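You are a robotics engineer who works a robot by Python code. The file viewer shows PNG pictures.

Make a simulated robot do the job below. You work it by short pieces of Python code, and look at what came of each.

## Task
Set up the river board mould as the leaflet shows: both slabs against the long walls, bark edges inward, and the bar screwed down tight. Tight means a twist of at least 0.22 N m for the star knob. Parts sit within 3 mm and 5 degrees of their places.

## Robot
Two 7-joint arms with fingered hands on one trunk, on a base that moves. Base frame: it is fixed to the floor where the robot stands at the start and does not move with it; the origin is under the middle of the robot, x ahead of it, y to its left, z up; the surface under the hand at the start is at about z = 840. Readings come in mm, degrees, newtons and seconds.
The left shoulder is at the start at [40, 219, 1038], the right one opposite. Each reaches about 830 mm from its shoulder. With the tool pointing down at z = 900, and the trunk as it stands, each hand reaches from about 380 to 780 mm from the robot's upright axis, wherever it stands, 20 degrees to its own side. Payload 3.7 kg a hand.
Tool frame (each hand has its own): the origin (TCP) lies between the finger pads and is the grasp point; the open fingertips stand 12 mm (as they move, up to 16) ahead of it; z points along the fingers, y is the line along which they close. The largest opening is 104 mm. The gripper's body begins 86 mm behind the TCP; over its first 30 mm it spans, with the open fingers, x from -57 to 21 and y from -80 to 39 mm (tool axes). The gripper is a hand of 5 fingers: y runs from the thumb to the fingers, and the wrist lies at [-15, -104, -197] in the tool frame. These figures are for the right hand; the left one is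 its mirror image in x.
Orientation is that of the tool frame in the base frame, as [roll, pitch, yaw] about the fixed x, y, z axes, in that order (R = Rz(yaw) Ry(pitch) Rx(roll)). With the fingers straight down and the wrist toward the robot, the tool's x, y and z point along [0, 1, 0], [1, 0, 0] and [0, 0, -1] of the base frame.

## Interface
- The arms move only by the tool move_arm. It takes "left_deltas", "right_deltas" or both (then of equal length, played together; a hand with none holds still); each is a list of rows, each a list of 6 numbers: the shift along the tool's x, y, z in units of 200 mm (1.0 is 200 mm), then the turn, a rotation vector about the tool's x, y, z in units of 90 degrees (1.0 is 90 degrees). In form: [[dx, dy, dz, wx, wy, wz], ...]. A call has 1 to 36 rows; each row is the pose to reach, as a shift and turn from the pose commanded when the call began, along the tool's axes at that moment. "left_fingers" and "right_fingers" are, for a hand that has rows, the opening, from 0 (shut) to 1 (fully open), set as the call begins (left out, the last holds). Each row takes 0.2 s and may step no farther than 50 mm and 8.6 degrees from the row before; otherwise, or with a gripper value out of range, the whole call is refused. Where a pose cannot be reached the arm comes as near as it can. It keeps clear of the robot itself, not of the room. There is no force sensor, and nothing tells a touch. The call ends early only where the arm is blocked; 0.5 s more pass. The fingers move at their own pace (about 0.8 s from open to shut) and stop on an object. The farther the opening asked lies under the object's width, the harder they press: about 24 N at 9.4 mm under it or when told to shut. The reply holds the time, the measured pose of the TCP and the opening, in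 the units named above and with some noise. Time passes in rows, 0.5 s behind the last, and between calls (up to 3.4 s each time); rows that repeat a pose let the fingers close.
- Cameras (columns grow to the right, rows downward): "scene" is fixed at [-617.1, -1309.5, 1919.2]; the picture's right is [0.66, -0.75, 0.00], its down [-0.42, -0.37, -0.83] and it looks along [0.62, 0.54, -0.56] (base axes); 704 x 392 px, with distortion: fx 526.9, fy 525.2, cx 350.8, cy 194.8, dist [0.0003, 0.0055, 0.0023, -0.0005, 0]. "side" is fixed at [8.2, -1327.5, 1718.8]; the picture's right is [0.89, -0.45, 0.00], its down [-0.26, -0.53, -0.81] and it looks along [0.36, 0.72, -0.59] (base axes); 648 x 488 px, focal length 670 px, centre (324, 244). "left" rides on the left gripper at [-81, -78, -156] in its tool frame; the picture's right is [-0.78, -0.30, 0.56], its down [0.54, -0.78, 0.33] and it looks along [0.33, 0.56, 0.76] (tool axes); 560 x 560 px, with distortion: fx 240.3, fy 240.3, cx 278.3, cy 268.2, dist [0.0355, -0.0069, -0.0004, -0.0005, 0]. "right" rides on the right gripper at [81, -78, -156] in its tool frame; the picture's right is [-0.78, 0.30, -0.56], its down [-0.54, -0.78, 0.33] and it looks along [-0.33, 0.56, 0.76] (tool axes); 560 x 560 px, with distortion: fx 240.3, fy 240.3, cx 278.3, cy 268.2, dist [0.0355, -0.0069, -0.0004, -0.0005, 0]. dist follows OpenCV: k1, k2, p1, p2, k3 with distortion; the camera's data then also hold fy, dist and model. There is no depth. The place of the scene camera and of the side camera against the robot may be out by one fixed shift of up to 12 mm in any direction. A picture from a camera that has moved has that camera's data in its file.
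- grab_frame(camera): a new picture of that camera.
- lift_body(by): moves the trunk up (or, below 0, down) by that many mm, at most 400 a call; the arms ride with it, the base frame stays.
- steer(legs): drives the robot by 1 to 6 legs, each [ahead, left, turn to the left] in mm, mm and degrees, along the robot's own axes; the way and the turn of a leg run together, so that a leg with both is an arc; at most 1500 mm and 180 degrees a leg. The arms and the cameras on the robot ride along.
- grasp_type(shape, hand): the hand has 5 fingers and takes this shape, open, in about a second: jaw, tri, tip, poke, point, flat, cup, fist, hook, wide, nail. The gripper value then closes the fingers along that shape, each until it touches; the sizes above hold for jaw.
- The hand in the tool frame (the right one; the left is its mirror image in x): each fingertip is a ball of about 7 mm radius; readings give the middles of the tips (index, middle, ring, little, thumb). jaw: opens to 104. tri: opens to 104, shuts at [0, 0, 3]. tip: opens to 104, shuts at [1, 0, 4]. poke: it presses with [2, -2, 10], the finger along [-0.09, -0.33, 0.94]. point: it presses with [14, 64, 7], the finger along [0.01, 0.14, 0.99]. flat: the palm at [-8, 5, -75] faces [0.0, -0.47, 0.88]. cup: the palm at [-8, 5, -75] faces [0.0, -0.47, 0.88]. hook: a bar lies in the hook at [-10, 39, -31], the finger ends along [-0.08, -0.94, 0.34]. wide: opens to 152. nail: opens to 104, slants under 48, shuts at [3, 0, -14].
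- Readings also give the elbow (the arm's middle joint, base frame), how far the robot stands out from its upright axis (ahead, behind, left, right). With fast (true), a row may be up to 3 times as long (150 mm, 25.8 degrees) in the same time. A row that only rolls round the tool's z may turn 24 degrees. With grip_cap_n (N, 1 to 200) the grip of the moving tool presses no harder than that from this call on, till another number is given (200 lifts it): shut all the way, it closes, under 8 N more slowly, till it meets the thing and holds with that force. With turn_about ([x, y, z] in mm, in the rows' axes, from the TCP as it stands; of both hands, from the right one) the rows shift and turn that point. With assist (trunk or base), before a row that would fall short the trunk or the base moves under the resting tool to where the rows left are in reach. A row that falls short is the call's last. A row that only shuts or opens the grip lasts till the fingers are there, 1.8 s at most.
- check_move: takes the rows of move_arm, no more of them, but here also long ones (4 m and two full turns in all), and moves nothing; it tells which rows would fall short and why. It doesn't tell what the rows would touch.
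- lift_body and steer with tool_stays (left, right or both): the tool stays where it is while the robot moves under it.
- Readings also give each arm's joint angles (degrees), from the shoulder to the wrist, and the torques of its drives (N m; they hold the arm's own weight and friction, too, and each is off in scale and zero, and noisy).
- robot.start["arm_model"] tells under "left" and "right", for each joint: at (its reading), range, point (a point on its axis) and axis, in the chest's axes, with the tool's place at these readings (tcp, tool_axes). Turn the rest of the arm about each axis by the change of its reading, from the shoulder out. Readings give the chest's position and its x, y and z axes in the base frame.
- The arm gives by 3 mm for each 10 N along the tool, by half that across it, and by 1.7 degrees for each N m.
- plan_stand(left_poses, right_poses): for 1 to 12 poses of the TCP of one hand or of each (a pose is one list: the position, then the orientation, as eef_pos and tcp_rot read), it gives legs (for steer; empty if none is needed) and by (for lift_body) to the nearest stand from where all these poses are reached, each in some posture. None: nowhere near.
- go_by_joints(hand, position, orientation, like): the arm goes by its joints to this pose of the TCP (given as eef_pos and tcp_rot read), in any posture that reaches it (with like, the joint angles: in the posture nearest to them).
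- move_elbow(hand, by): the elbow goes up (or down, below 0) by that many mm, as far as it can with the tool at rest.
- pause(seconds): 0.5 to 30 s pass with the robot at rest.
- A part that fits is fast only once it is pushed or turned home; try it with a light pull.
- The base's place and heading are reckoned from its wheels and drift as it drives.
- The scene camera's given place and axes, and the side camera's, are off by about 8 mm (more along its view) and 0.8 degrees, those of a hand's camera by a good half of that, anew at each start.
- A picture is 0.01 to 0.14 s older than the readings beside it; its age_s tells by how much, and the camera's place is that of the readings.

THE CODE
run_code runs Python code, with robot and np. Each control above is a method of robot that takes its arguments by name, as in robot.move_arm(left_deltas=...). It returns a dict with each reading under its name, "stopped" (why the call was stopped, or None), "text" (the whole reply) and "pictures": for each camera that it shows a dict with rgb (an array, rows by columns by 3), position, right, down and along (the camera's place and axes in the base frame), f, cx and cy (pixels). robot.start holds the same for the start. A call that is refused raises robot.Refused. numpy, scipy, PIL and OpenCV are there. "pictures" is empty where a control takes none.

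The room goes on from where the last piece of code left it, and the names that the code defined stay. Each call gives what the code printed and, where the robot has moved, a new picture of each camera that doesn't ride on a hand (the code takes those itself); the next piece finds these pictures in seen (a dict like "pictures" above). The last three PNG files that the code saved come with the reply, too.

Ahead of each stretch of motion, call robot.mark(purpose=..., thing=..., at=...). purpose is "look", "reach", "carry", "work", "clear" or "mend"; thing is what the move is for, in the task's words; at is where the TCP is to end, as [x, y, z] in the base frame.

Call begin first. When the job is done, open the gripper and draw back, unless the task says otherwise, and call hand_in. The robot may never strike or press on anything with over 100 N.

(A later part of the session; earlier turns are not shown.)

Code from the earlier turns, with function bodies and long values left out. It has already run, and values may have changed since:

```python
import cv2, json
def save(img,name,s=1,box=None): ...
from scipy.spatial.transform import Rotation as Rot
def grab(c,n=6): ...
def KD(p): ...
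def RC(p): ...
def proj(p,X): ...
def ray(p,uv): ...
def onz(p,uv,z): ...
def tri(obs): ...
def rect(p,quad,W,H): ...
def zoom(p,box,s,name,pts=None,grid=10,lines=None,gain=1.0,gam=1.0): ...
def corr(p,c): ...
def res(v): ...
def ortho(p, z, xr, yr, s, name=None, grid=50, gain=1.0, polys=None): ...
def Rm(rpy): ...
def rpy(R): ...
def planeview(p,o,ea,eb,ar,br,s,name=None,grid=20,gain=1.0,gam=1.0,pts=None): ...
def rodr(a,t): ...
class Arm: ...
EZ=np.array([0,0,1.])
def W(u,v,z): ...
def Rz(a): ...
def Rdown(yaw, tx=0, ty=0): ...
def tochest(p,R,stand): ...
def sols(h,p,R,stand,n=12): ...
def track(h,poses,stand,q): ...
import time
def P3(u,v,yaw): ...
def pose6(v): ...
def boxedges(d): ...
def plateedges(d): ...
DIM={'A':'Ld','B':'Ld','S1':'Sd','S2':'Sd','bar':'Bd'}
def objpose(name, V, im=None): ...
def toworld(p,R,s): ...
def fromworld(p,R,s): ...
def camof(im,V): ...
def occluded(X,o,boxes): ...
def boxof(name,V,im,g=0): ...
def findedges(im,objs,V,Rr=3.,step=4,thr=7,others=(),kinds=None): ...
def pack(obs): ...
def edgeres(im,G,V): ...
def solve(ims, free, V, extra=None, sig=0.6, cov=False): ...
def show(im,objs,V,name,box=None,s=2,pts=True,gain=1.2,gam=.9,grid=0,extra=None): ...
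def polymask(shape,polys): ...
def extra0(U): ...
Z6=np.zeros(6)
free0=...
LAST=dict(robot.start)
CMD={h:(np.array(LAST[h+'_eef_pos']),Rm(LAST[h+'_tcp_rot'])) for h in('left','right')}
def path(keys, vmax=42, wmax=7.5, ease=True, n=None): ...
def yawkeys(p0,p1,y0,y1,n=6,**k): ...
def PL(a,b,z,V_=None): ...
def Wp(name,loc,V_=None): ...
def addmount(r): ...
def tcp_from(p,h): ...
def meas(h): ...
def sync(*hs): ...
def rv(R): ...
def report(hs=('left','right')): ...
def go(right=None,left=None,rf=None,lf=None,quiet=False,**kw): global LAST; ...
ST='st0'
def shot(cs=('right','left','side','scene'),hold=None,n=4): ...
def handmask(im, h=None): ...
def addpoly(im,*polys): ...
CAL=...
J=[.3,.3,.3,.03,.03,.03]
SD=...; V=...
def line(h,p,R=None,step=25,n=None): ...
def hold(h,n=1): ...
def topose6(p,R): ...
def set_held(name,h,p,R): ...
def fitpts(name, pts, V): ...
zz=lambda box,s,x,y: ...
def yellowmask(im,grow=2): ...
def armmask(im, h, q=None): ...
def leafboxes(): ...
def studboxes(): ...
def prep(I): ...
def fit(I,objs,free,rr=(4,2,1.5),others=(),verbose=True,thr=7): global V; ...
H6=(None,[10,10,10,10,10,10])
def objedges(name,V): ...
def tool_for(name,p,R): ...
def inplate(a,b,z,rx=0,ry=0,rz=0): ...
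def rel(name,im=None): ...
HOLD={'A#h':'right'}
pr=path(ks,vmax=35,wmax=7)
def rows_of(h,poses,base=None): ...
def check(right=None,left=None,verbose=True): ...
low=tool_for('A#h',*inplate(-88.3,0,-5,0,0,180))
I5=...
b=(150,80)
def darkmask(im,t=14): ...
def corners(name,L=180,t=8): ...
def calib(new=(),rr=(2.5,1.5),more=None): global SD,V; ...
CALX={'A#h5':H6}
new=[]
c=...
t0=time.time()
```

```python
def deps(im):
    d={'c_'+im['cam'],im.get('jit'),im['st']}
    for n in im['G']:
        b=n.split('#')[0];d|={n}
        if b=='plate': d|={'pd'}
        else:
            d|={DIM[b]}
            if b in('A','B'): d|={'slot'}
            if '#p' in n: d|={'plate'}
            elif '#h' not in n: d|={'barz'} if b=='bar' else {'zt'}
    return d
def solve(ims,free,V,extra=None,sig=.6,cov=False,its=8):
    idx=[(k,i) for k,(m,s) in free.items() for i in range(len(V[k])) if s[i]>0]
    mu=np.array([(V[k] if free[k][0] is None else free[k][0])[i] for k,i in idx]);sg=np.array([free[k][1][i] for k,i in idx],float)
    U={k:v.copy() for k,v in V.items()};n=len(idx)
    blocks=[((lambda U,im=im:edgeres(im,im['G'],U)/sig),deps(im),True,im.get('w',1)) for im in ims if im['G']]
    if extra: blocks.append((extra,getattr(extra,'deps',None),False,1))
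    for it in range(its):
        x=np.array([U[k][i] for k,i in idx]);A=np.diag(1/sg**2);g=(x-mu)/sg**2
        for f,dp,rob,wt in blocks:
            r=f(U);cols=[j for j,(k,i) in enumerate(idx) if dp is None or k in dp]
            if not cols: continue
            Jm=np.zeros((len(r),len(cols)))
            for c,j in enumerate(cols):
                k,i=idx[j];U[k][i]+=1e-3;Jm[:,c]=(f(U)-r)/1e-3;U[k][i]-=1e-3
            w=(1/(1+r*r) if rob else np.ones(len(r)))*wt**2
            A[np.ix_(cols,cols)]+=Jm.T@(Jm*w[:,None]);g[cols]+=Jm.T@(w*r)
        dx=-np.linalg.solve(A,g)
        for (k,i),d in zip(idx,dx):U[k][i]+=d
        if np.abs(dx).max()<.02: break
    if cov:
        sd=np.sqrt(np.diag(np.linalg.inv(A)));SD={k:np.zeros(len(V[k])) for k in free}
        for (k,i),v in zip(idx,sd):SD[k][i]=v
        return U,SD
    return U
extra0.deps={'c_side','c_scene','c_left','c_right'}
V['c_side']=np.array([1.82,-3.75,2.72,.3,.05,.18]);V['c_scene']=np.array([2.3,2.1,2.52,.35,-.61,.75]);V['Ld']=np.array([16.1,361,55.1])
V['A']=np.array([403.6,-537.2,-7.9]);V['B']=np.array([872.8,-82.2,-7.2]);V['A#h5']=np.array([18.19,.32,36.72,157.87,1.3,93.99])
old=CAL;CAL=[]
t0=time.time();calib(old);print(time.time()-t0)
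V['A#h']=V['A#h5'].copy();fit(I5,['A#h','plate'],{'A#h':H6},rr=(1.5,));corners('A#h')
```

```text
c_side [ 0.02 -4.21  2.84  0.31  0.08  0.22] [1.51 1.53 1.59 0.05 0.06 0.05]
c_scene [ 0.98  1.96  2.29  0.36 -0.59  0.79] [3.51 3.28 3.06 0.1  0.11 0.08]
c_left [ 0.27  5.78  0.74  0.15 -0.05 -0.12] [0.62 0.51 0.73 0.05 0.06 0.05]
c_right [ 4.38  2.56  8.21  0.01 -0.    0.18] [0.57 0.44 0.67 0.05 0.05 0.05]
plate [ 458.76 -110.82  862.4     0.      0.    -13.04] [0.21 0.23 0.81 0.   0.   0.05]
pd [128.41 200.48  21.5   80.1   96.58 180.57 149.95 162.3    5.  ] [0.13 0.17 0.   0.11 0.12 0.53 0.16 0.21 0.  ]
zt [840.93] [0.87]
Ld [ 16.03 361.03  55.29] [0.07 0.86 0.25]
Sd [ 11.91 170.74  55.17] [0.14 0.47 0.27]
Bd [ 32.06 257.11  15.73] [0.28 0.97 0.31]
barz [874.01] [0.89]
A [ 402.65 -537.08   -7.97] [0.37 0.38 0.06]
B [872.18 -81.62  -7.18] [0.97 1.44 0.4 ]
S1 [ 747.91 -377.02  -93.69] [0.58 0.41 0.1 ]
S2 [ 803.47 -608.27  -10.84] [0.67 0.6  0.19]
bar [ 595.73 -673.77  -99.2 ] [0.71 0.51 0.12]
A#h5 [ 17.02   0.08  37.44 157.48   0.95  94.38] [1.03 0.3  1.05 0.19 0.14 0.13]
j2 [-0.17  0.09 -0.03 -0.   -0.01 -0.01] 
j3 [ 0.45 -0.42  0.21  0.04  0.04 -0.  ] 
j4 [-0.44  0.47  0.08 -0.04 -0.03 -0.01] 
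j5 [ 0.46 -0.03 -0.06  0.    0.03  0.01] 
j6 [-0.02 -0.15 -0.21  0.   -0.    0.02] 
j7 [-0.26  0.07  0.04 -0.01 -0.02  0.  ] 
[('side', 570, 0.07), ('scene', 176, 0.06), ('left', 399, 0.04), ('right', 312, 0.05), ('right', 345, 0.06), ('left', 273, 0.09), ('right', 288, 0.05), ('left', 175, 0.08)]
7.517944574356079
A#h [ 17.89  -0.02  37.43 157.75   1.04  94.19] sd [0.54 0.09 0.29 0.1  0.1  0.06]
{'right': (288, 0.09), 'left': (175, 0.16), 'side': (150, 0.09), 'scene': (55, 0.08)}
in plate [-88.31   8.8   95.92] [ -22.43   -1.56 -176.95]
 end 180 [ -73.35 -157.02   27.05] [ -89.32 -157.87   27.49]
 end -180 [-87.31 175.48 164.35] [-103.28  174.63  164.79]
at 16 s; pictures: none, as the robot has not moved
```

```python
V['Ld']=np.array([16.03,360.4,55.1])
def comp(h,pose,k=1.0):
    mp,mR=meas(h);cp,cR=CMD[h];return pose[0]+k*(cp-mp),(cR@mR.T)@pose[1]
def wallpose(loc,at,rx,ry,rz):
    # wall turned by (rx,ry,rz) in the plate frame, with its local point loc at plate point at
    p,R=inplate(*at,rx,ry,rz);return p-R@np.array(loc,float),R
def droopsearch(I,name,objs,angs,axis=(0,1,0),cams_=None):
    base=V[name].copy();best=None;sc=[]
    for a in angs:
        p,R=pose6(base);Ra=rodr(np.array(axis,float),np.radians(a));c=np.array([0,0,3.]);V[name]=topose6(c+Ra@(p-c),Ra@R)
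        s=0
        for cn,im in I.items():
            if cams_ and cn not in cams_: continue
            q=camof(im,V);pp,RRo=objpose(name,V,im);d=V[DIM[name.split('#')[0]]];m=np.zeros(im['rgb'].shape[:2],np.uint8)
            for y0 in np.linspace(-d[1]/2,d[1]/2,13)[:-1]:
                Xc=np.array([[x,y,z] for x in(-d[0]/2,d[0]/2) for y in(y0,y0+d[1]/12) for z in(0,d[2])])@RRo.T+pp;cc=(Xc-q['position'])@RC(q).T
                if (cc[:,2]<15).any() or (np.hypot(cc[:,0],cc[:,1])>1.9*cc[:,2]).any(): continue
                cv2.fillConvexPoly(m,cv2.convexHull(proj(q,Xc).round().astype(np.int32)),1)
            if 'ym' not in im: im['ym']=yellowmask(im,0)
            ok=(m>0)&(im['mask']==0);s+=(2.*im['ym'][ok]-1).sum()
        sc.append(s)
        if best is None or s>best[0]: best=(s,a,V[name].copy())
    V[name]=best[2];return best[1]
def look(name,objs=('plate',),cs=('right','left','side','scene'),angs=np.arange(-10,10.1,1),rr=(5,3,2,1.5),free=None):
    I=prep(shot(cs,hold=HOLD))
    for h in('left','right'):
        if h in I: darkmask(I[h],10)
    if angs is not None: print('droop change',droopsearch(I,name,objs,angs))
    fr={name:H6};fr.update(free or {})
    for h in('left','right'):
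        if h in I: I[h]['jit']='jj'+h;V['jj'+h]=np.zeros(6);fr['jj'+h]=(Z6,[.25,.25,.25,.03,.03,.03])
    fit(I,[name]+list(objs),fr,rr=rr);return I
t1=comp('right',tool_for('A#h',*wallpose([0,180,0],[-89.2,-175,8],-22.4,-2,180)))
t2=comp('right',tool_for('A#h',*wallpose([0,180,0],[-89.2,-175,-3],-22.4,-2,180)))
pr=path([CMD['right'],t1],vmax=14,wmax=2,ease=False)+path([t1,t2],vmax=6,ease=False);print(len(pr))
if check(pr):
    go(right=pr);I6=look('A#h');corners('A#h')
    show(I6['right'],['A#h','plate'],V,'a.png',(0,100,440,560),3);show(I6['left'],['A#h','plate'],V,'b.png',(220,0,460,320),4);zoom(I6['side'],(200,190,280,290),10,'c.png',grid=0)
```

```text
4
every row is in reach
t 16.9
right pos [374.68 -83.18 964.36] err [-2.05  1.71 -3.41] roterr [-0.23 -0.07  0.1 ] open 6.7 q [ 100.   24.  -81.   85.  136. -112.  -96.]
droop change 1.0
A#h [ 17.88   0.78  35.49 158.08   1.76  94.5 ] sd [0.32 0.11 0.34 0.07 0.09 0.06]
jjleft [-0.21  0.02  0.07 -0.01 -0.03  0.  ] sd [0.2  0.18 0.22 0.02 0.02 0.03]
jjright [ 0.63 -0.98 -0.67  0.04  0.03  0.01] sd [0.14 0.13 0.13 0.03 0.02 0.02]
{'right': (405, 0.11), 'left': (174, 0.09), 'side': (112, 0.09), 'scene': (44, 0.08)}
in plate [-88.08 -10.01  66.52] [-21.79  -2.58 179.86]
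 end 180 [ -83.52 -177.17   -0.58] [ -99.5  -177.13    0.14]
 end -180 [-76.66 157.1  132.89] [-92.64 157.14 133.61]
at 17 s; pictures: scene, side, a.png, b.png, c.png
```

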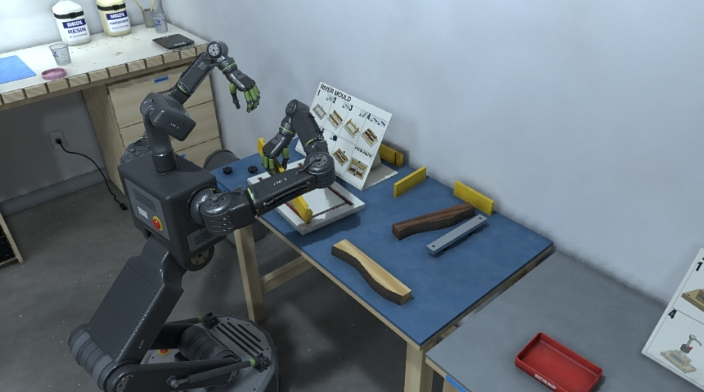

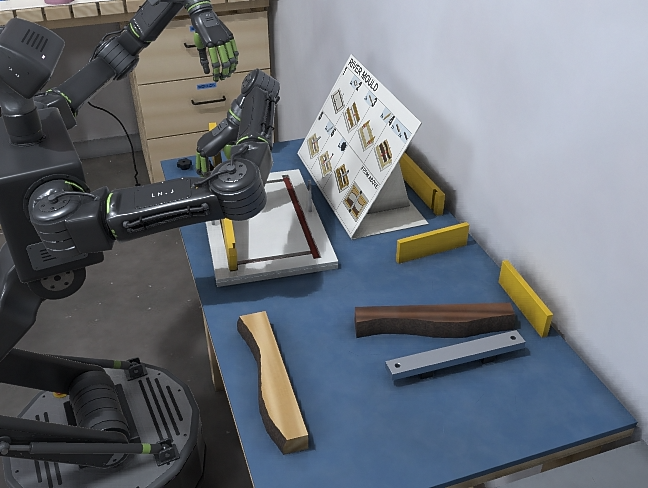

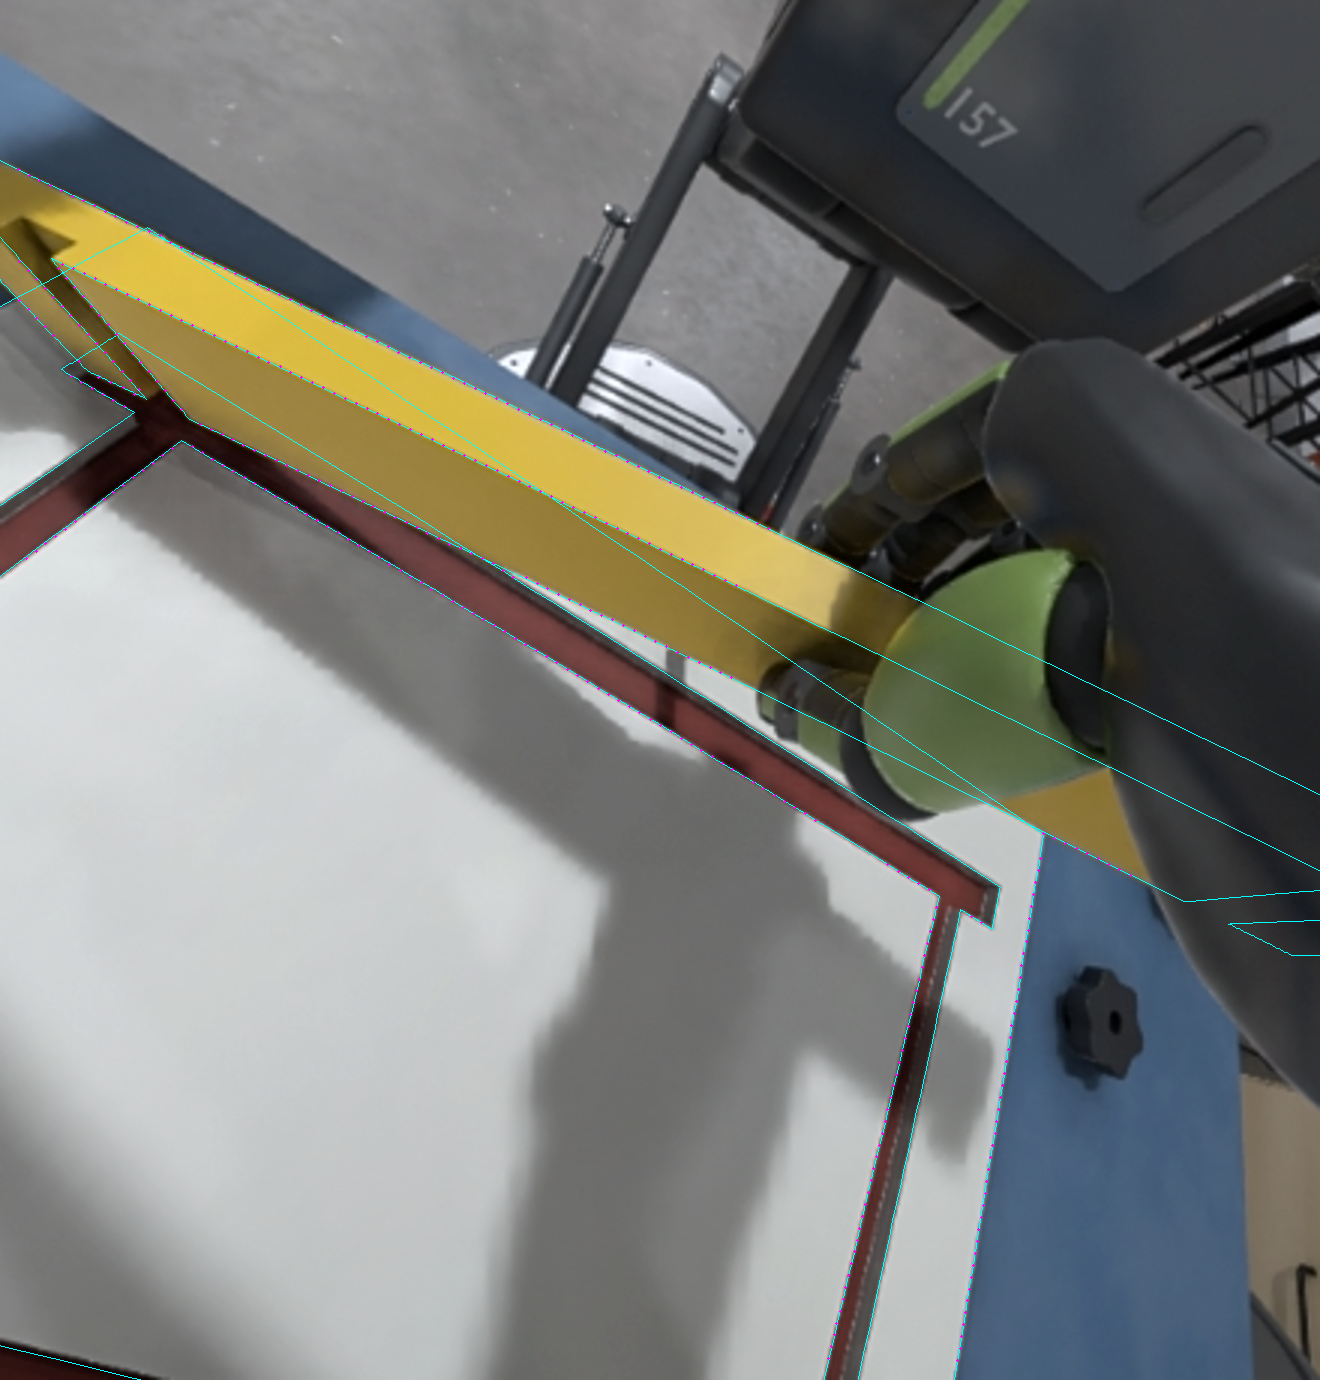

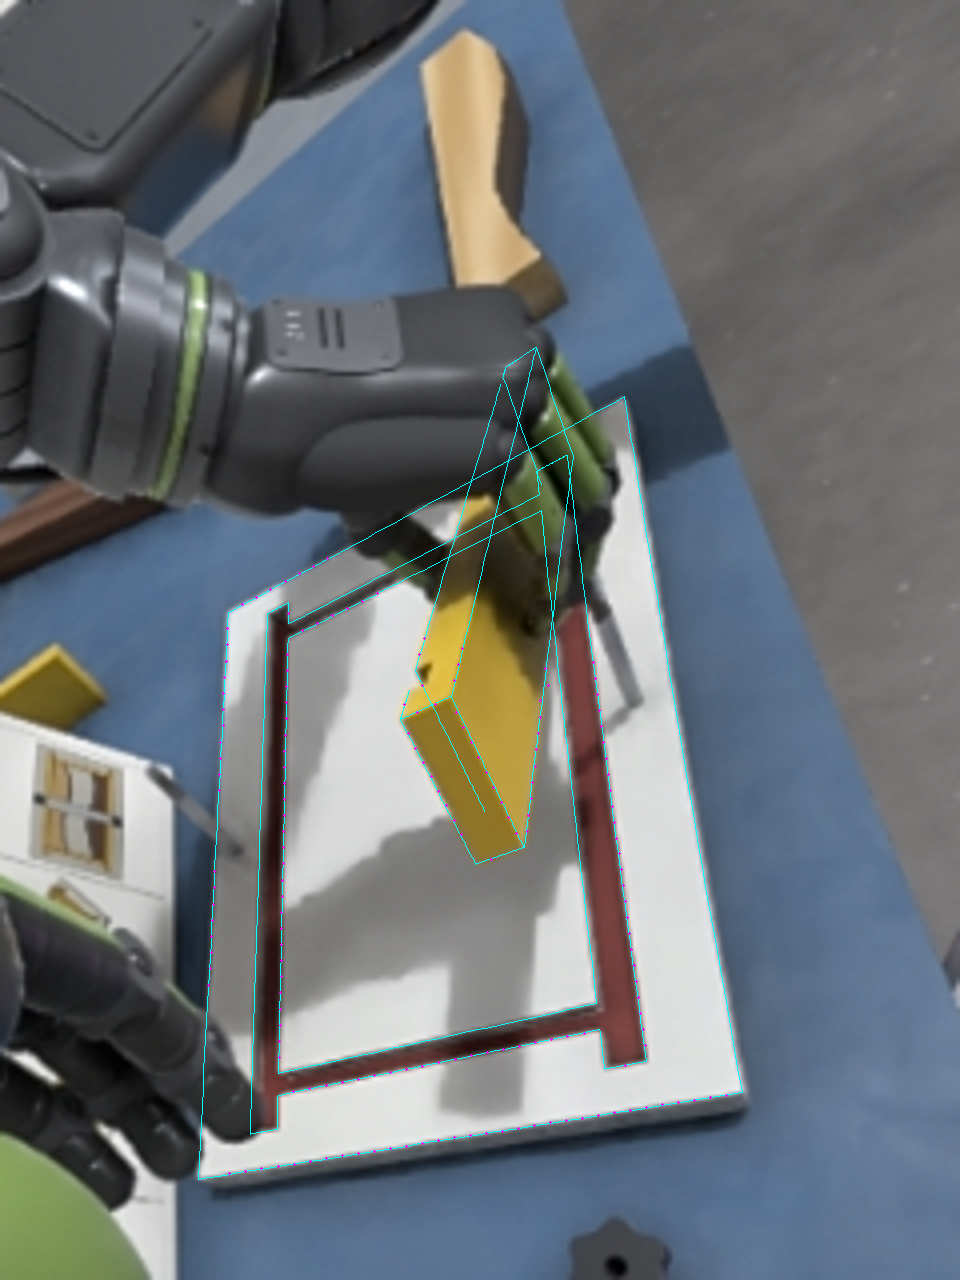

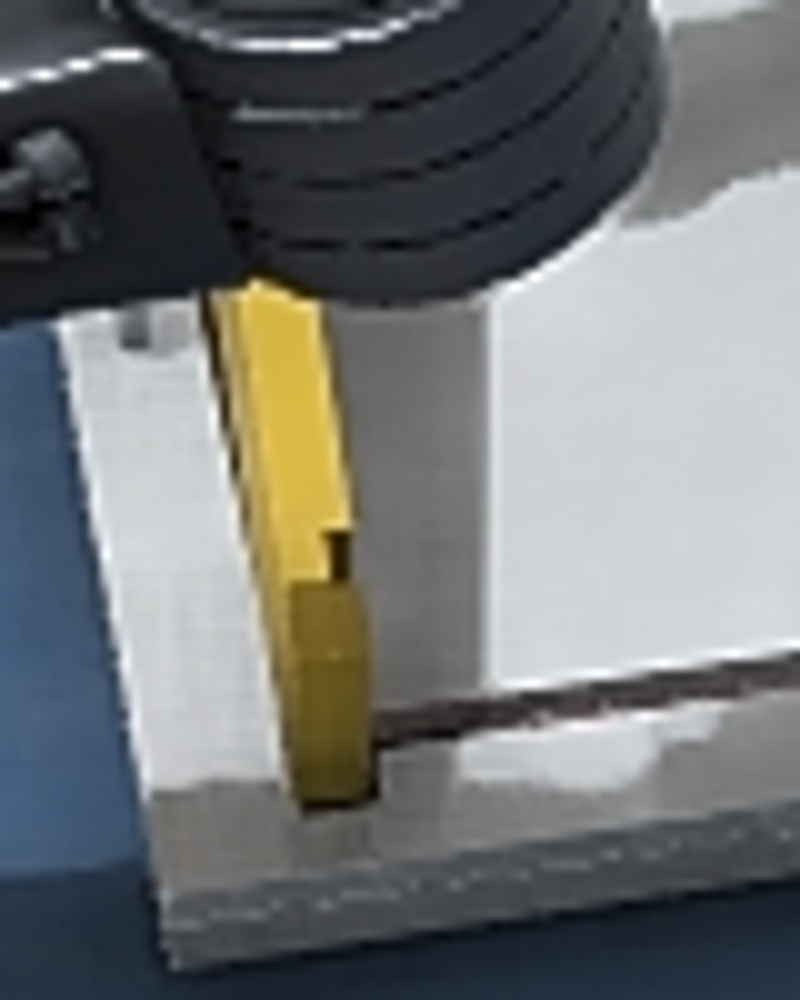

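```python
t1=comp('right',tool_for('A#h',*wallpose([0,180,0],[-87.2,-174.5,-1.5],-21.8,-2.4,180)))
t2=comp('right',tool_for('A#h',*wallpose([0,180,0],[-87.2,-174.5,-7],-21.8,-2.4,180)))
pr=path([CMD['right'],t1],ease=False,n=4)+path([t1,t2],ease=False,n=3)
go(right=pr);I6=look('A#h',angs=np.arange(-4,4.1,.5));corners('A#h')
zoom(I6['right'],(0,150,120,270),8,'a.png',grid=0,gain=1.4);zoom(I6['side'],(200,190,280,290),10,'c.png',grid=0)
```

```text
t 18.9
right pos [380.2  -82.35 958.39] err [-0.55  0.77 -2.66] roterr [-0.06 -0.31 -0.27] open 7.0 q [  99.   24.  -81.   84.  135. -112.  -97.]
droop change 0.5
A#h [ 17.41   0.93  36.5  158.14   0.35  95.77] sd [0.3  0.11 0.32 0.07 0.09 0.06]
jjleft [-0.23 -0.01  0.1  -0.01 -0.03  0.  ] sd [0.2  0.18 0.22 0.02 0.02 0.03]
jjright [ 0.88 -0.82 -0.25  0.05  0.02  0.02] sd [0.14 0.13 0.1  0.03 0.02 0.02]
{'right': (399, 0.13), 'left': (175, 0.09), 'side': (113, 0.08), 'scene': (42, 0.08)}
in plate [-82.92  -7.37  59.47] [-21.95  -0.8  178.37]
 end 180 [ -80.61 -174.46   -7.91] [ -96.6  -174.     -7.69]
 end -180 [-69.23 159.26 126.62] [-85.22 159.72 126.85]
at 19 s; pictures: scene, side, a.png, c.png
```

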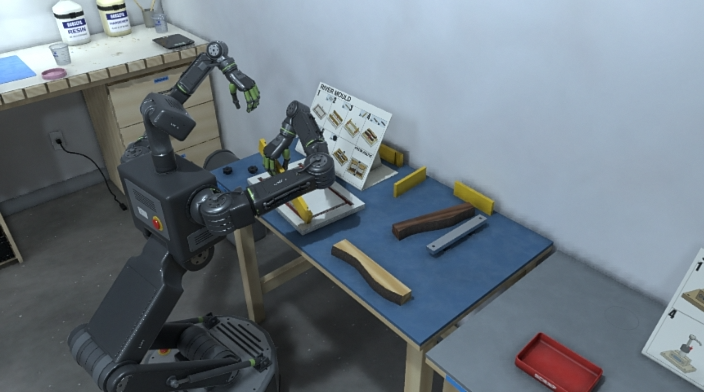

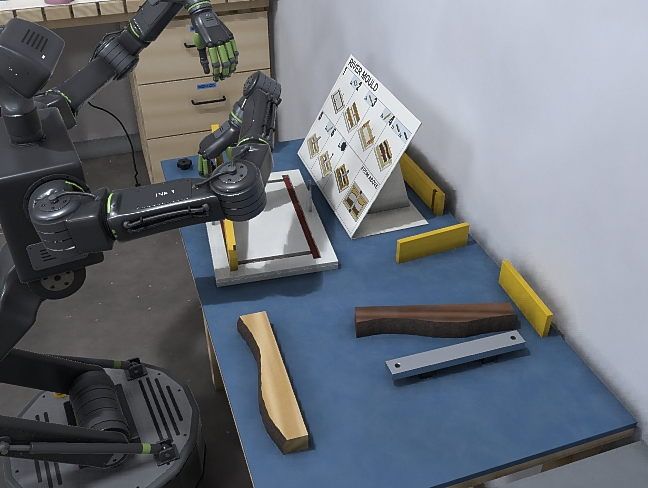

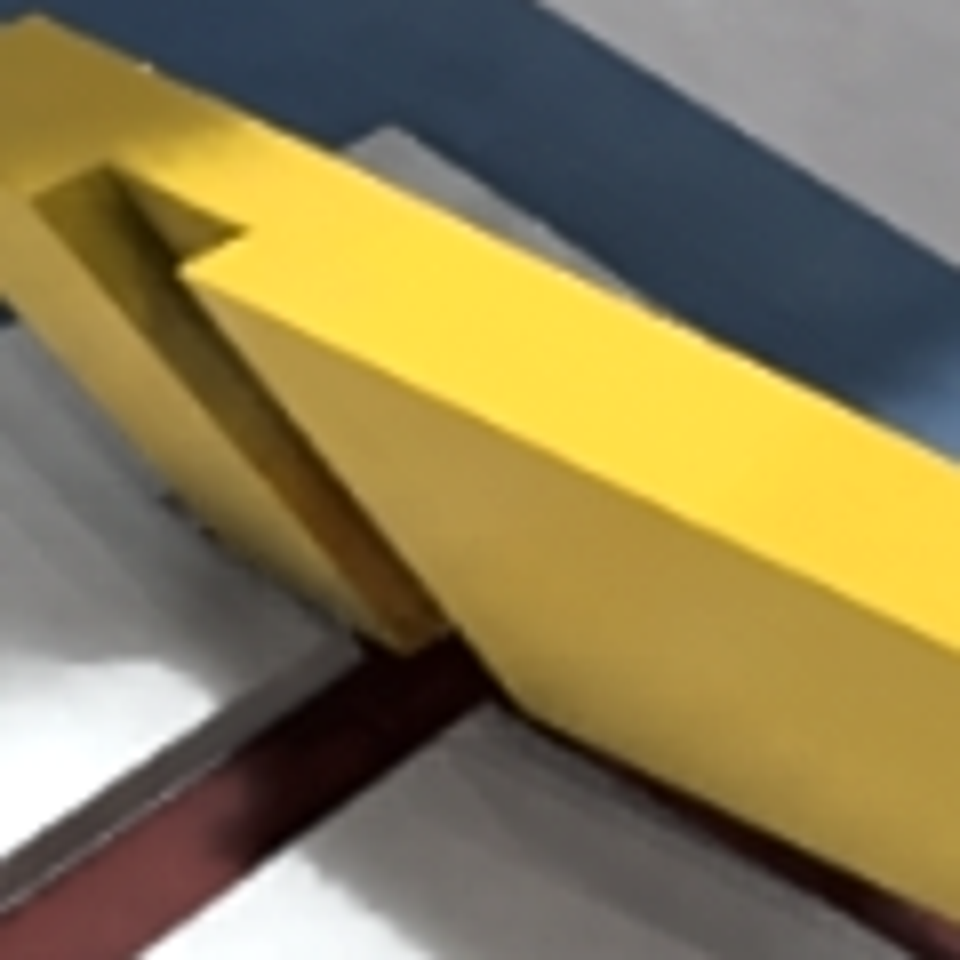

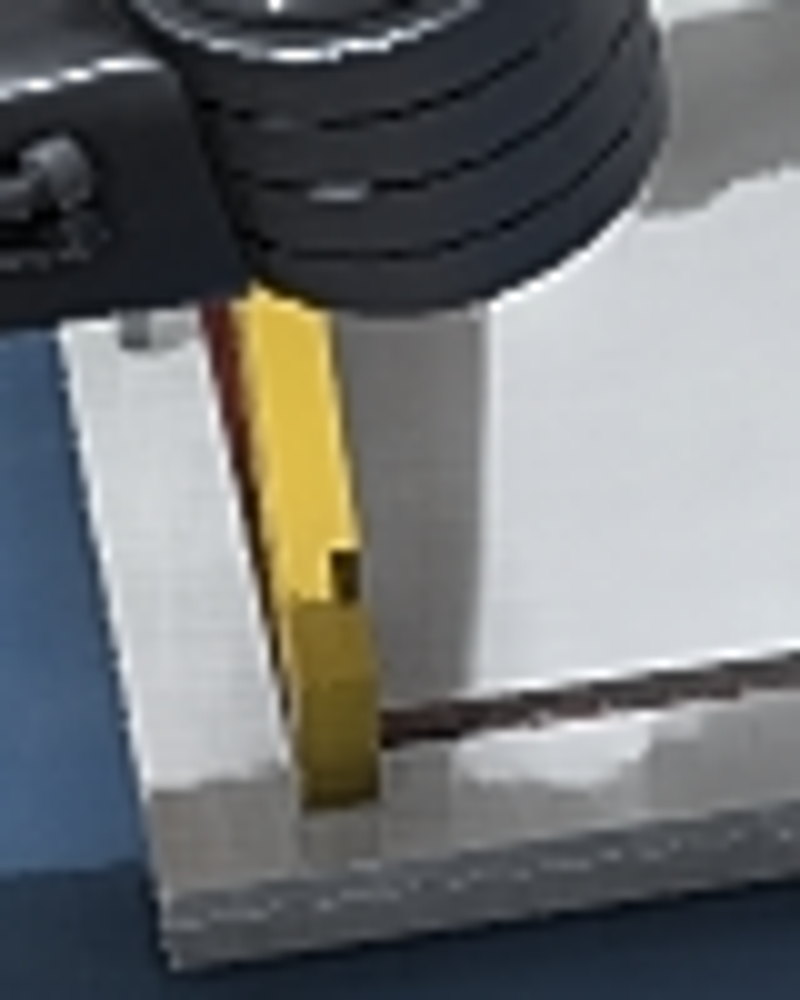

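```python
hp,hR=pose6(V['A#h']);locT=-hR.T@hp;print('tcp in wall',locT)
mp,mR=meas('right')
p_,R_=objpose('A#h',V,I6['right']);pp,pR_=pose6(V['plate'])
# hand stays upright; only yaw and roll are corrected
Rfix=inplate(0,0,0,-21.95,0,180.3)[1]@R_.T
def tcp_at(t,b):
    p,R=wallpose([0,180,0],[-88.3,b,-8],-t,0,180);return p+R@locT
ks=[CMD['right']]+[comp('right',(tcp_at(t,b),Rfix@mR)) for t,b in[(20,-171),(15,-170),(10,-172),(4.5,-177)]]
pr=path(ks,vmax=9);print(len(pr))
if check(pr):
    go(right=pr);I6=look('A#h',angs=np.arange(0,24,1.));corners('A#h')
    show(I6['right'],['A#h','plate'],V,'a.png',(0,100,440,560),3);show(I6['left'],['A#h','plate'],V,'b.png',(220,0,460,320),4)
```

```text
tcp in wall [  1.05 -29.75  27.38]
9
every row is in reach
t 21.1
right pos [378.   -60.96 897.37] err [-1.03  1.28 -3.44] roterr [-0.35 -0.04 -0.27] open 7.0 q [  94.   21.  -85.   86.  130. -106. -100.]
droop change 17.0
A#h [ 28.63   0.41  30.24 175.6   -0.18  96.29] sd [0.3  0.17 0.25 0.08 0.11 0.04]
jjleft [-0.21  0.03  0.01  0.   -0.03  0.01] sd [0.2  0.18 0.23 0.02 0.02 0.03]
jjright [ 0.21 -0.23 -0.09  0.02  0.01 -0.03] sd [0.14 0.19 0.19 0.03 0.03 0.03]
{'right': (337, 0.15), 'left': (149, 0.1), 'side': (116, 0.08), 'scene': (37, 0.09)}
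in plate [-87.24   1.7    4.86] [ -4.16   0.33 179.77]
 end 180 [ -79.87 -177.85   -8.15] [ -95.87 -177.79   -8.24]
 end -180 [-78.61 181.2   17.95] [-94.61 181.26  17.86]
at 21 s; pictures: scene, side, a.png, b.png
```

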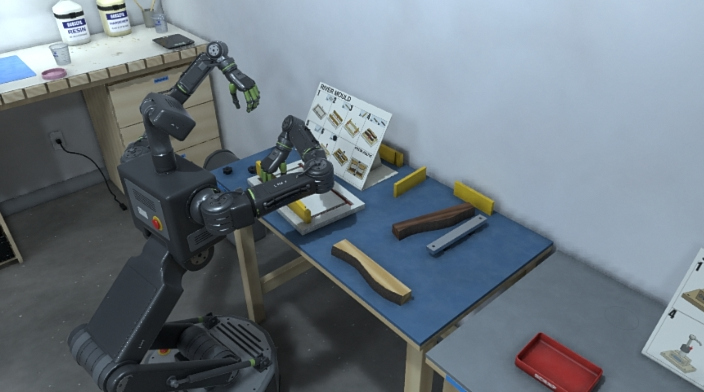

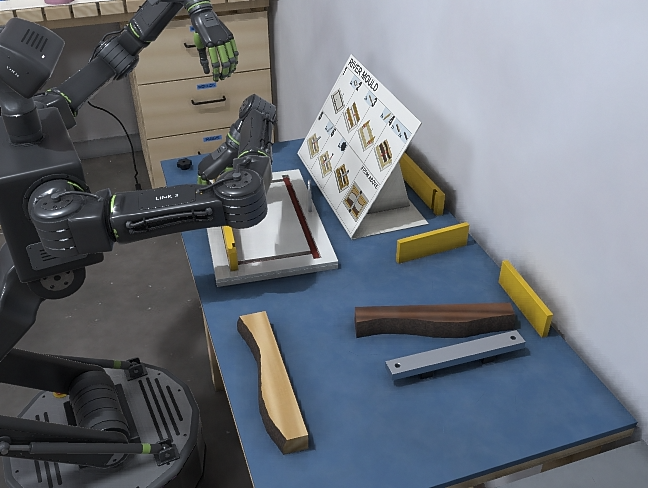

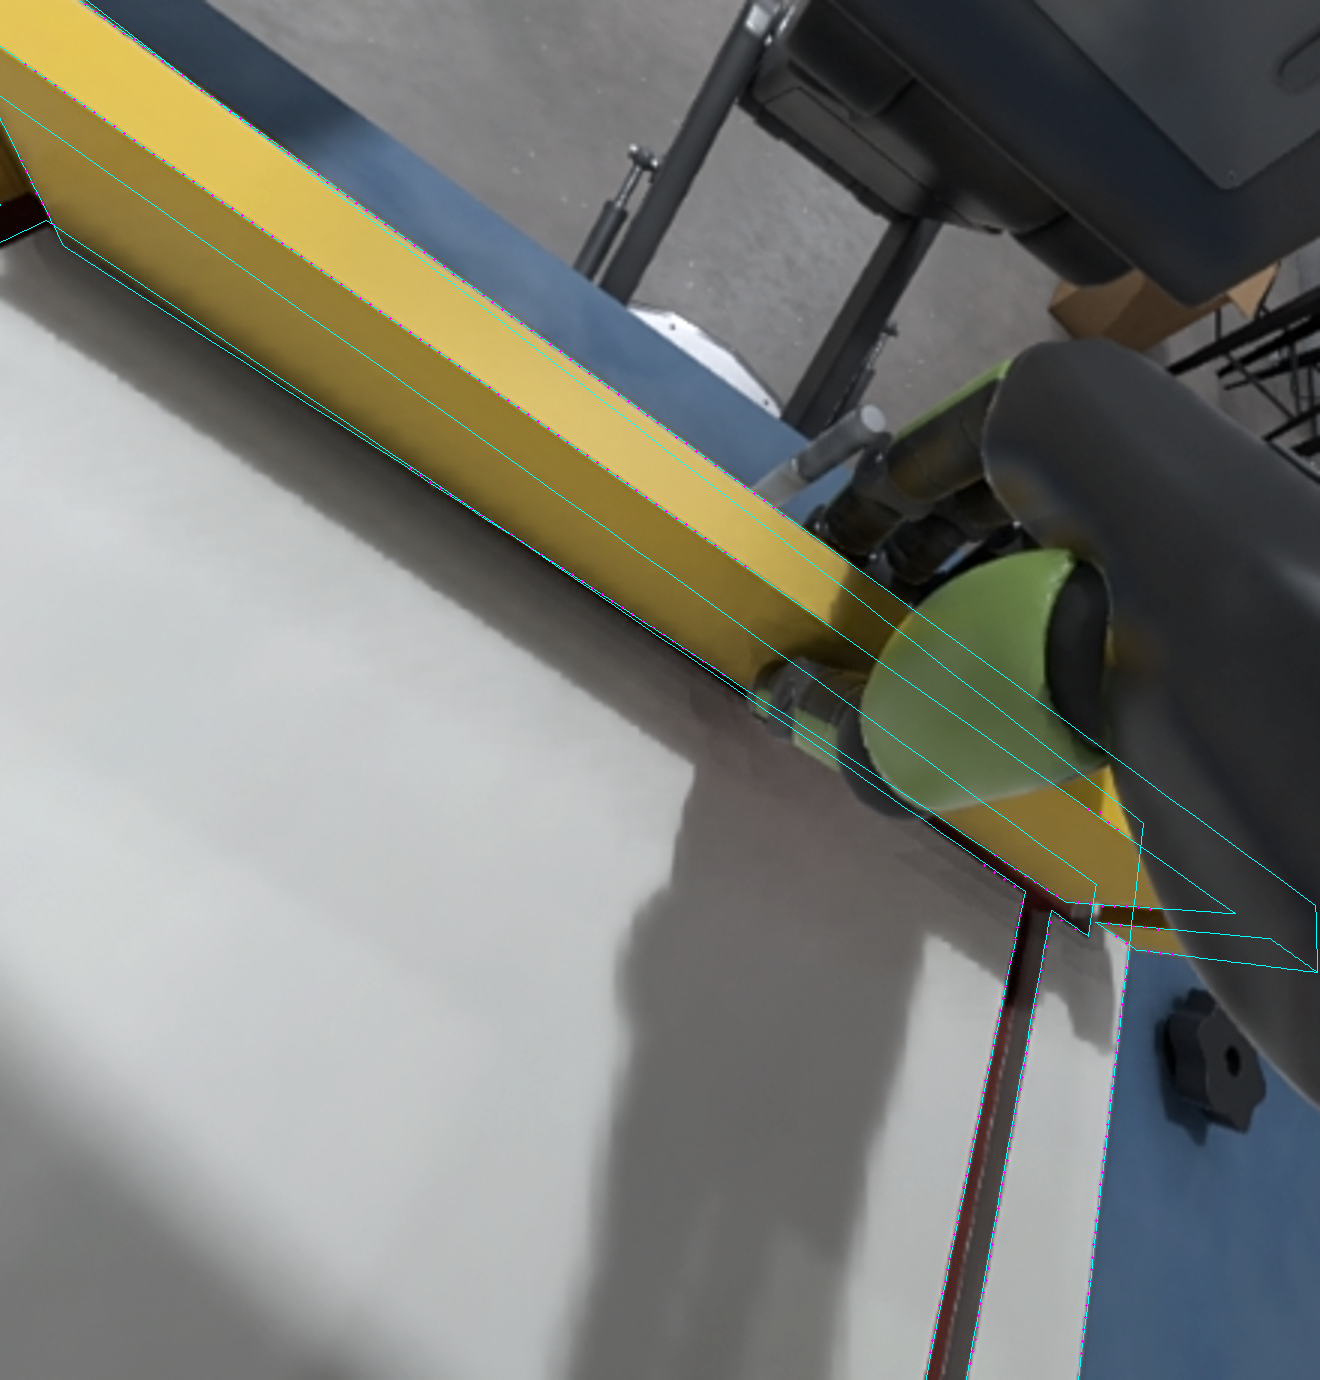

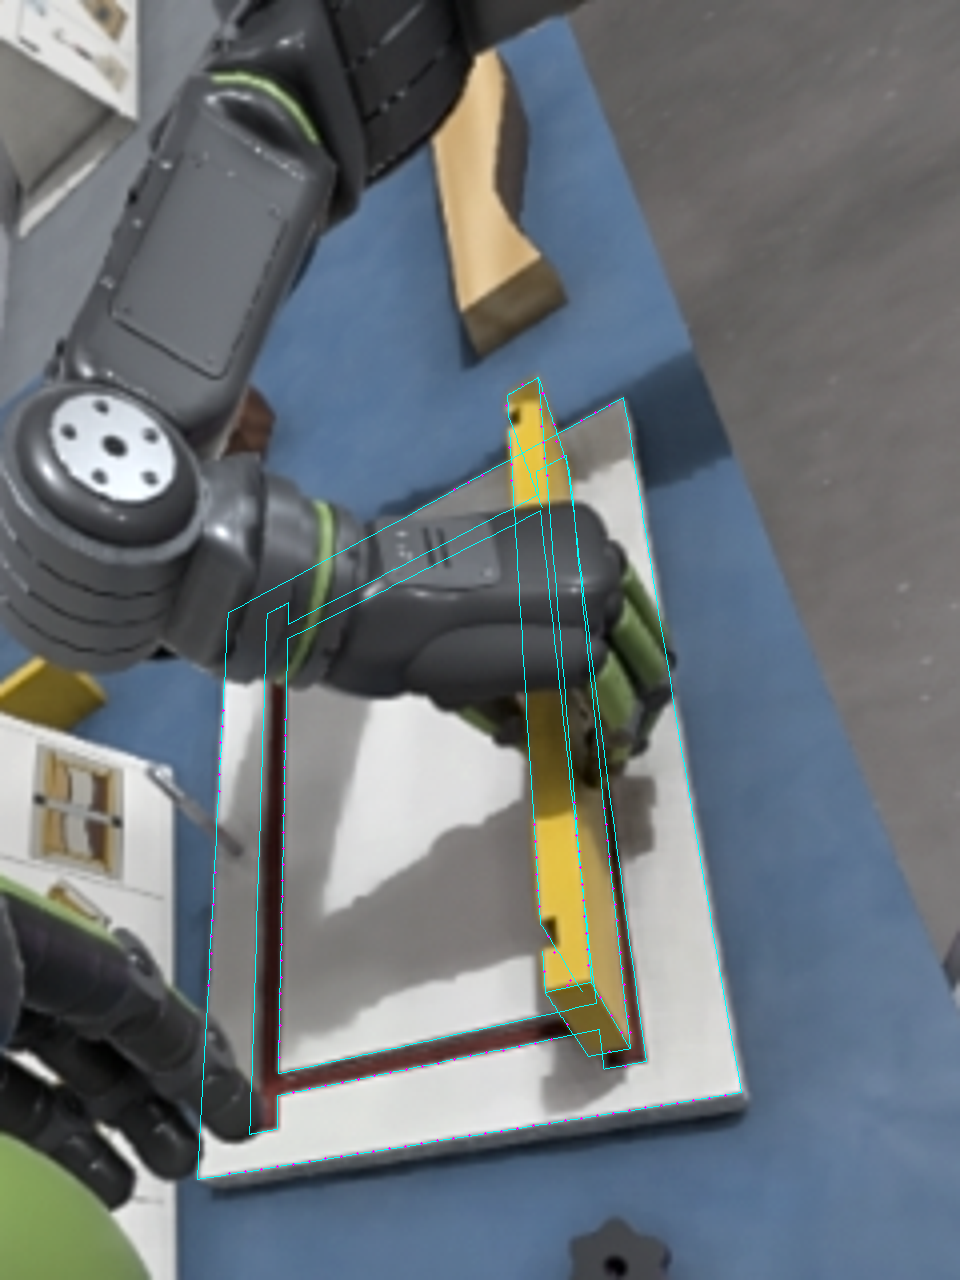

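```python
V['pd'][8]=8.
EA=pose6(V['plate'])[1][:,0];EB=pose6(V['plate'])[1][:,1]
def dP(a,b,z): return a*EA+b*EB+z*EZ
def relmove(h,steps,n=1,**kw):
    p0,R0=CMD[h];ps=[];prev=np.zeros(3)
    for s in steps:
        k=s[3] if len(s)>3 else n;t=dP(*s[:3])
        for i in range(k): ps.append((p0+Rz(-V[ST][2])@(prev+(t-prev)*(i+1)/k),R0))
        prev=t
    return go(**{h:ps},**kw)
robot.mark(purpose='work',thing='first long wall',at=list(PL(-88.3,30,19)))
relmove('right',[(-.9,-2.8,-4,2),(-.9,-.6,-12,3),(-.9,-.3,-20,3)])
I6=look('A#h',angs=np.arange(0,7,.5));corners('A#h');print(LAST['right_joint torques'])
show(I6['right'],['A#h','plate'],V,'a.png',(0,100,440,560),3);zoom(I6['left'],(320,200,420,300),9,'b.png',grid=0)
```

```text
t 22.9
right pos [377.55 -61.16 881.39] err [-0.54  1.17  0.58] roterr [-0.26 -0.31 -0.15] open 7.4 q [  92.   21.  -85.   87.  128. -105. -101.]
droop change 3.5
A#h [ 30.31  -0.06  27.78 179.76  -0.68  96.21] sd [0.42 0.24 0.28 0.1  0.2  0.05]
jjleft [-0.39  0.81  0.   -0.09 -0.06  0.01] sd [0.2  0.19 0.23 0.02 0.02 0.03]
jjright [ 0.42  0.01 -0.29 -0.01  0.02 -0.03] sd [0.14 0.21 0.2  0.03 0.03 0.03]
{'right': (289, 0.07), 'left': (136, 0.16), 'side': (109, 0.08), 'scene': (40, 0.07)}
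in plate [-86.81  -0.12  -8.71] [ -0.14   1.07 179.98]
 end 180 [ -78.87 -180.12   -9.  ] [ -94.87 -180.12   -9.3 ]
 end -180 [-78.74 179.87  -8.12] [-94.74 179.88  -8.42]
[11.14, -0.31, 4.66, 0.28, -0.1, 0.15, -0.4]
at 23 s; pictures: scene, side, a.png, b.png
```

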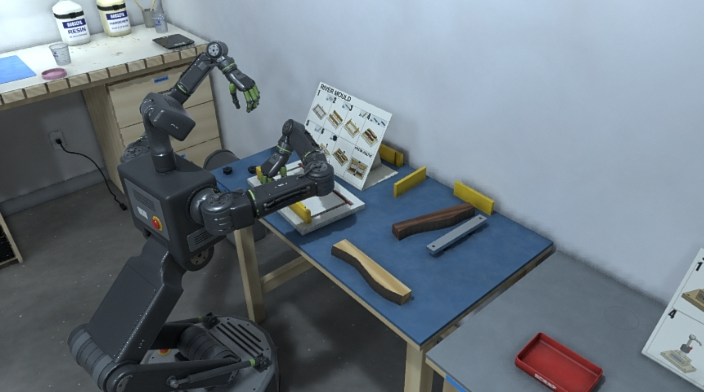

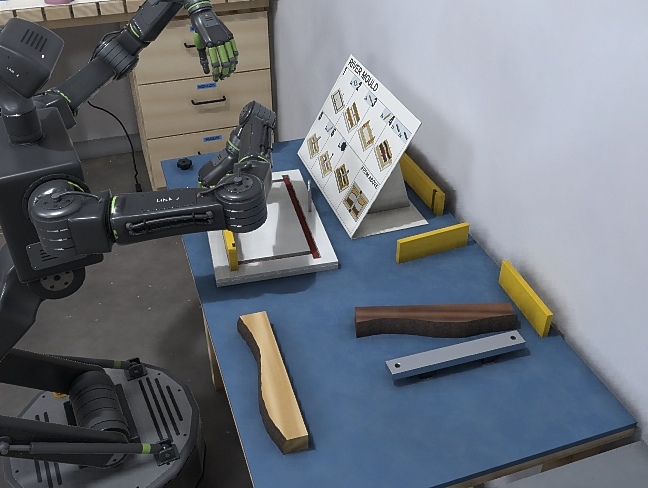

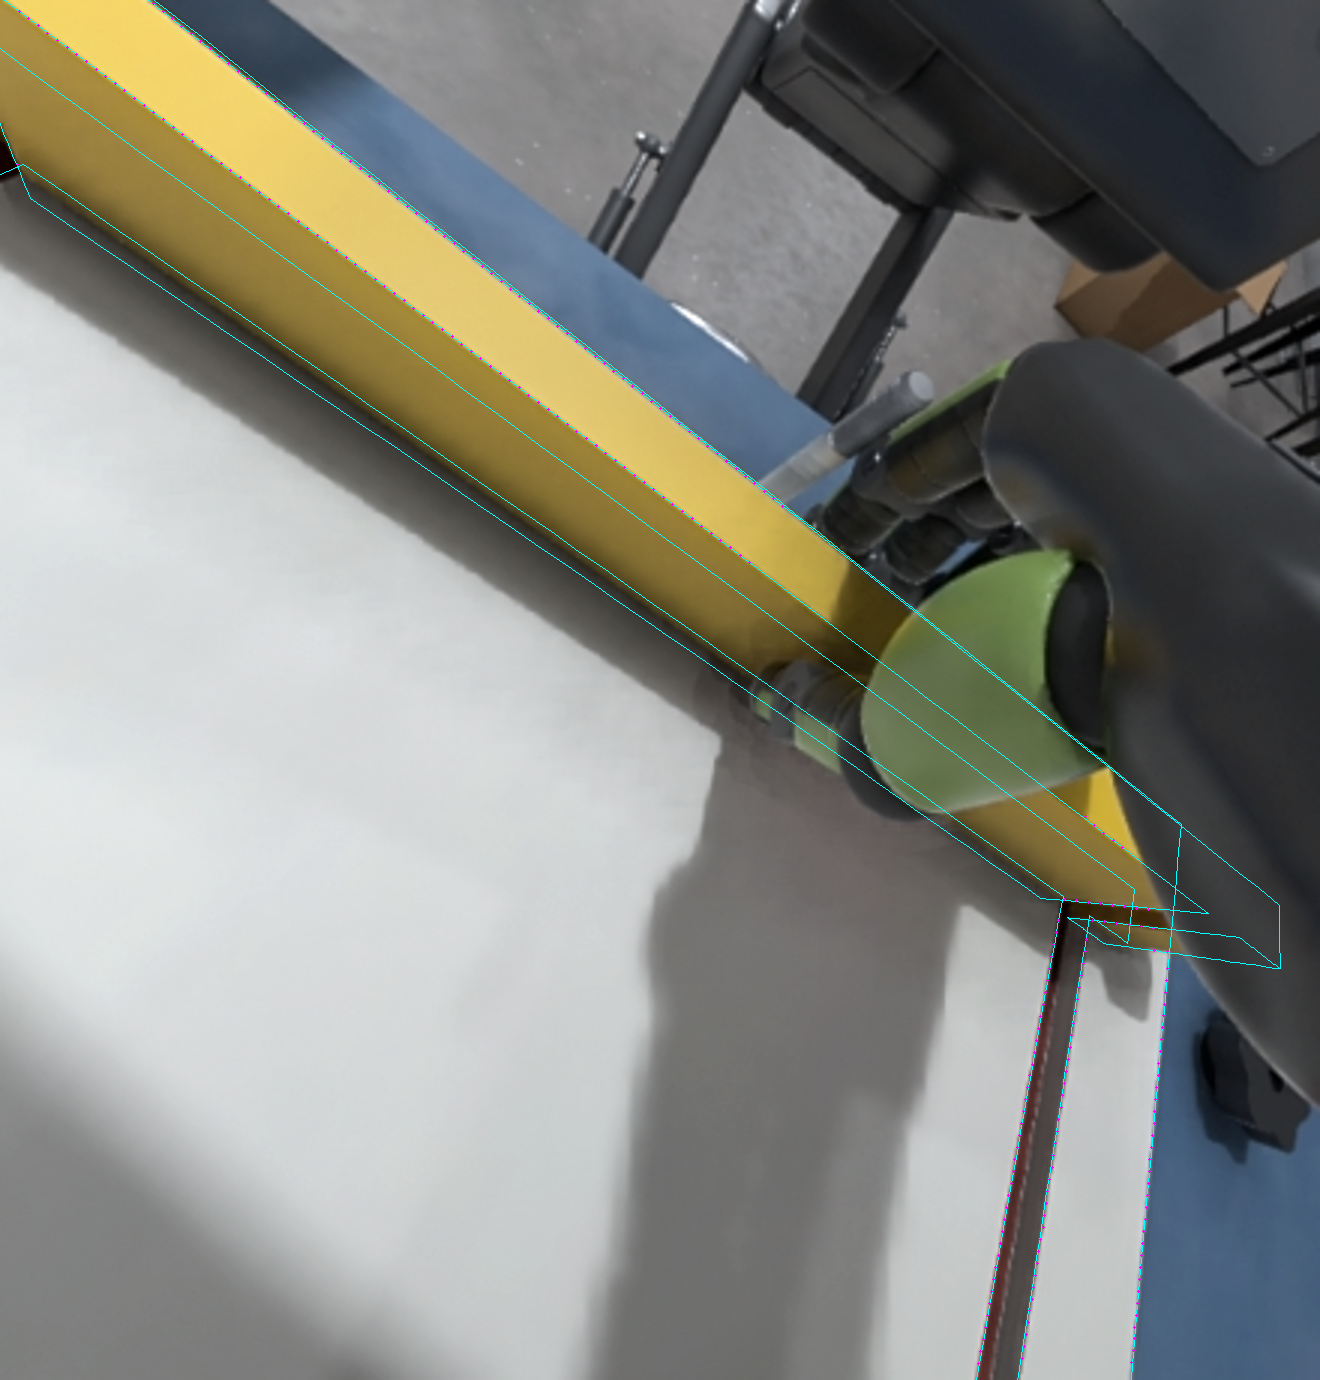

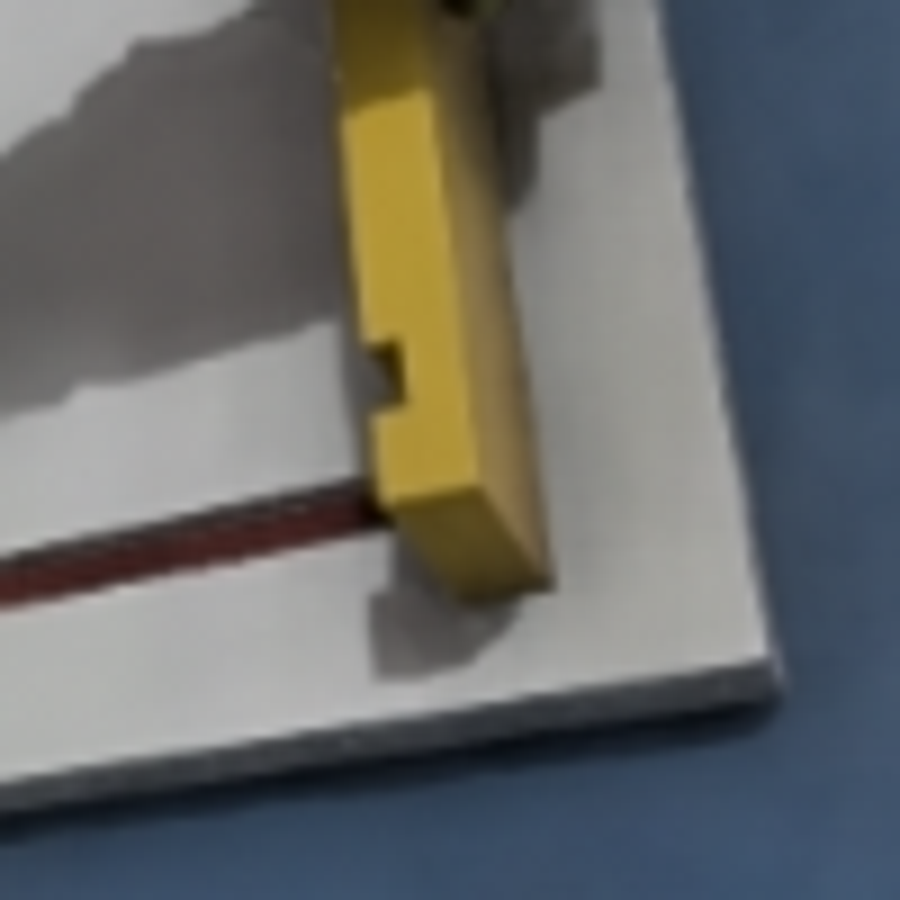

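```python
relmove('right',[(0,0,-4,2)])
I6=look('A#h',angs=None,rr=(3,2,1.5));corners('A#h');print(LAST['right_joint torques'])
relmove('right',[(0,0,10.5,3)])
I6=look('A#h',angs=None,rr=(4,2,1.5));corners('A#h');print(LAST['right_joint torques'])
```

```text
t 23.6
right pos [375.91 -60.46 881.5 ] err [-2.18  1.87  4.7 ] roterr [-0.26 -0.39 -0.06] open 8.1 q [  92.   21.  -85.   87.  128. -105. -101.]
A#h [ 33.15  -1.26  26.57 179.85  -1.08  96.29] sd [0.71 0.28 0.31 0.1  0.27 0.05]
jjleft [-0.22  0.74 -0.14 -0.08 -0.04  0.01] sd [0.21 0.19 0.23 0.02 0.02 0.03]
jjright [-0.13  0.26 -0.23 -0.01  0.    0.  ] sd [0.15 0.22 0.22 0.03 0.03 0.03]
{'right': (287, 0.09), 'left': (135, 0.2), 'side': (112, 0.08), 'scene': (41, 0.07)}
in plate [-86.98  -2.49  -7.38] [ -0.07   1.55 179.99]
 end 180 [ -79.01 -182.49   -7.39] [ -95.   -182.49   -7.82]
 end -180 [-78.95 177.51  -6.95] [-94.95 177.51  -7.38]
[8.92, 0.38, 2.91, 1.01, -0.6, 0.62, -0.45]
t 24.7
right pos [377.   -61.15 883.73] err [-1.09  1.17 -3.58] roterr [-0.2  -0.27 -0.18] open 7.3 q [  92.   21.  -85.   87.  128. -105. -100.]
A#h [ 30.33  -0.41  28.53 179.48  -0.86  96.07] sd [0.61 0.28 0.29 0.1  0.27 0.05]
jjleft [-0.27 -0.22 -0.01  0.02 -0.04 -0.02] sd [0.2  0.19 0.23 0.02 0.02 0.03]
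jjright [ 0.32  0.17 -0.21 -0.01  0.02 -0.01] sd [0.15 0.21 0.22 0.03 0.03 0.03]
{'right': (287, 0.06), 'left': (136, 0.1), 'side': (111, 0.08), 'scene': (41, 0.07)}
in plate [-87.03  -0.2   -7.15] [  -0.47    1.21 -179.91]
 end 180 [ -78.71 -180.18   -8.47] [ -94.71 -180.21   -8.81]
 end -180 [-79.35 179.8   -5.5 ] [-95.35 179.78  -5.83]
[15.19, 0.21, 7.32, 0.53, 0.77, -0.08, -0.26]
at 25 s; pictures: scene, side
```

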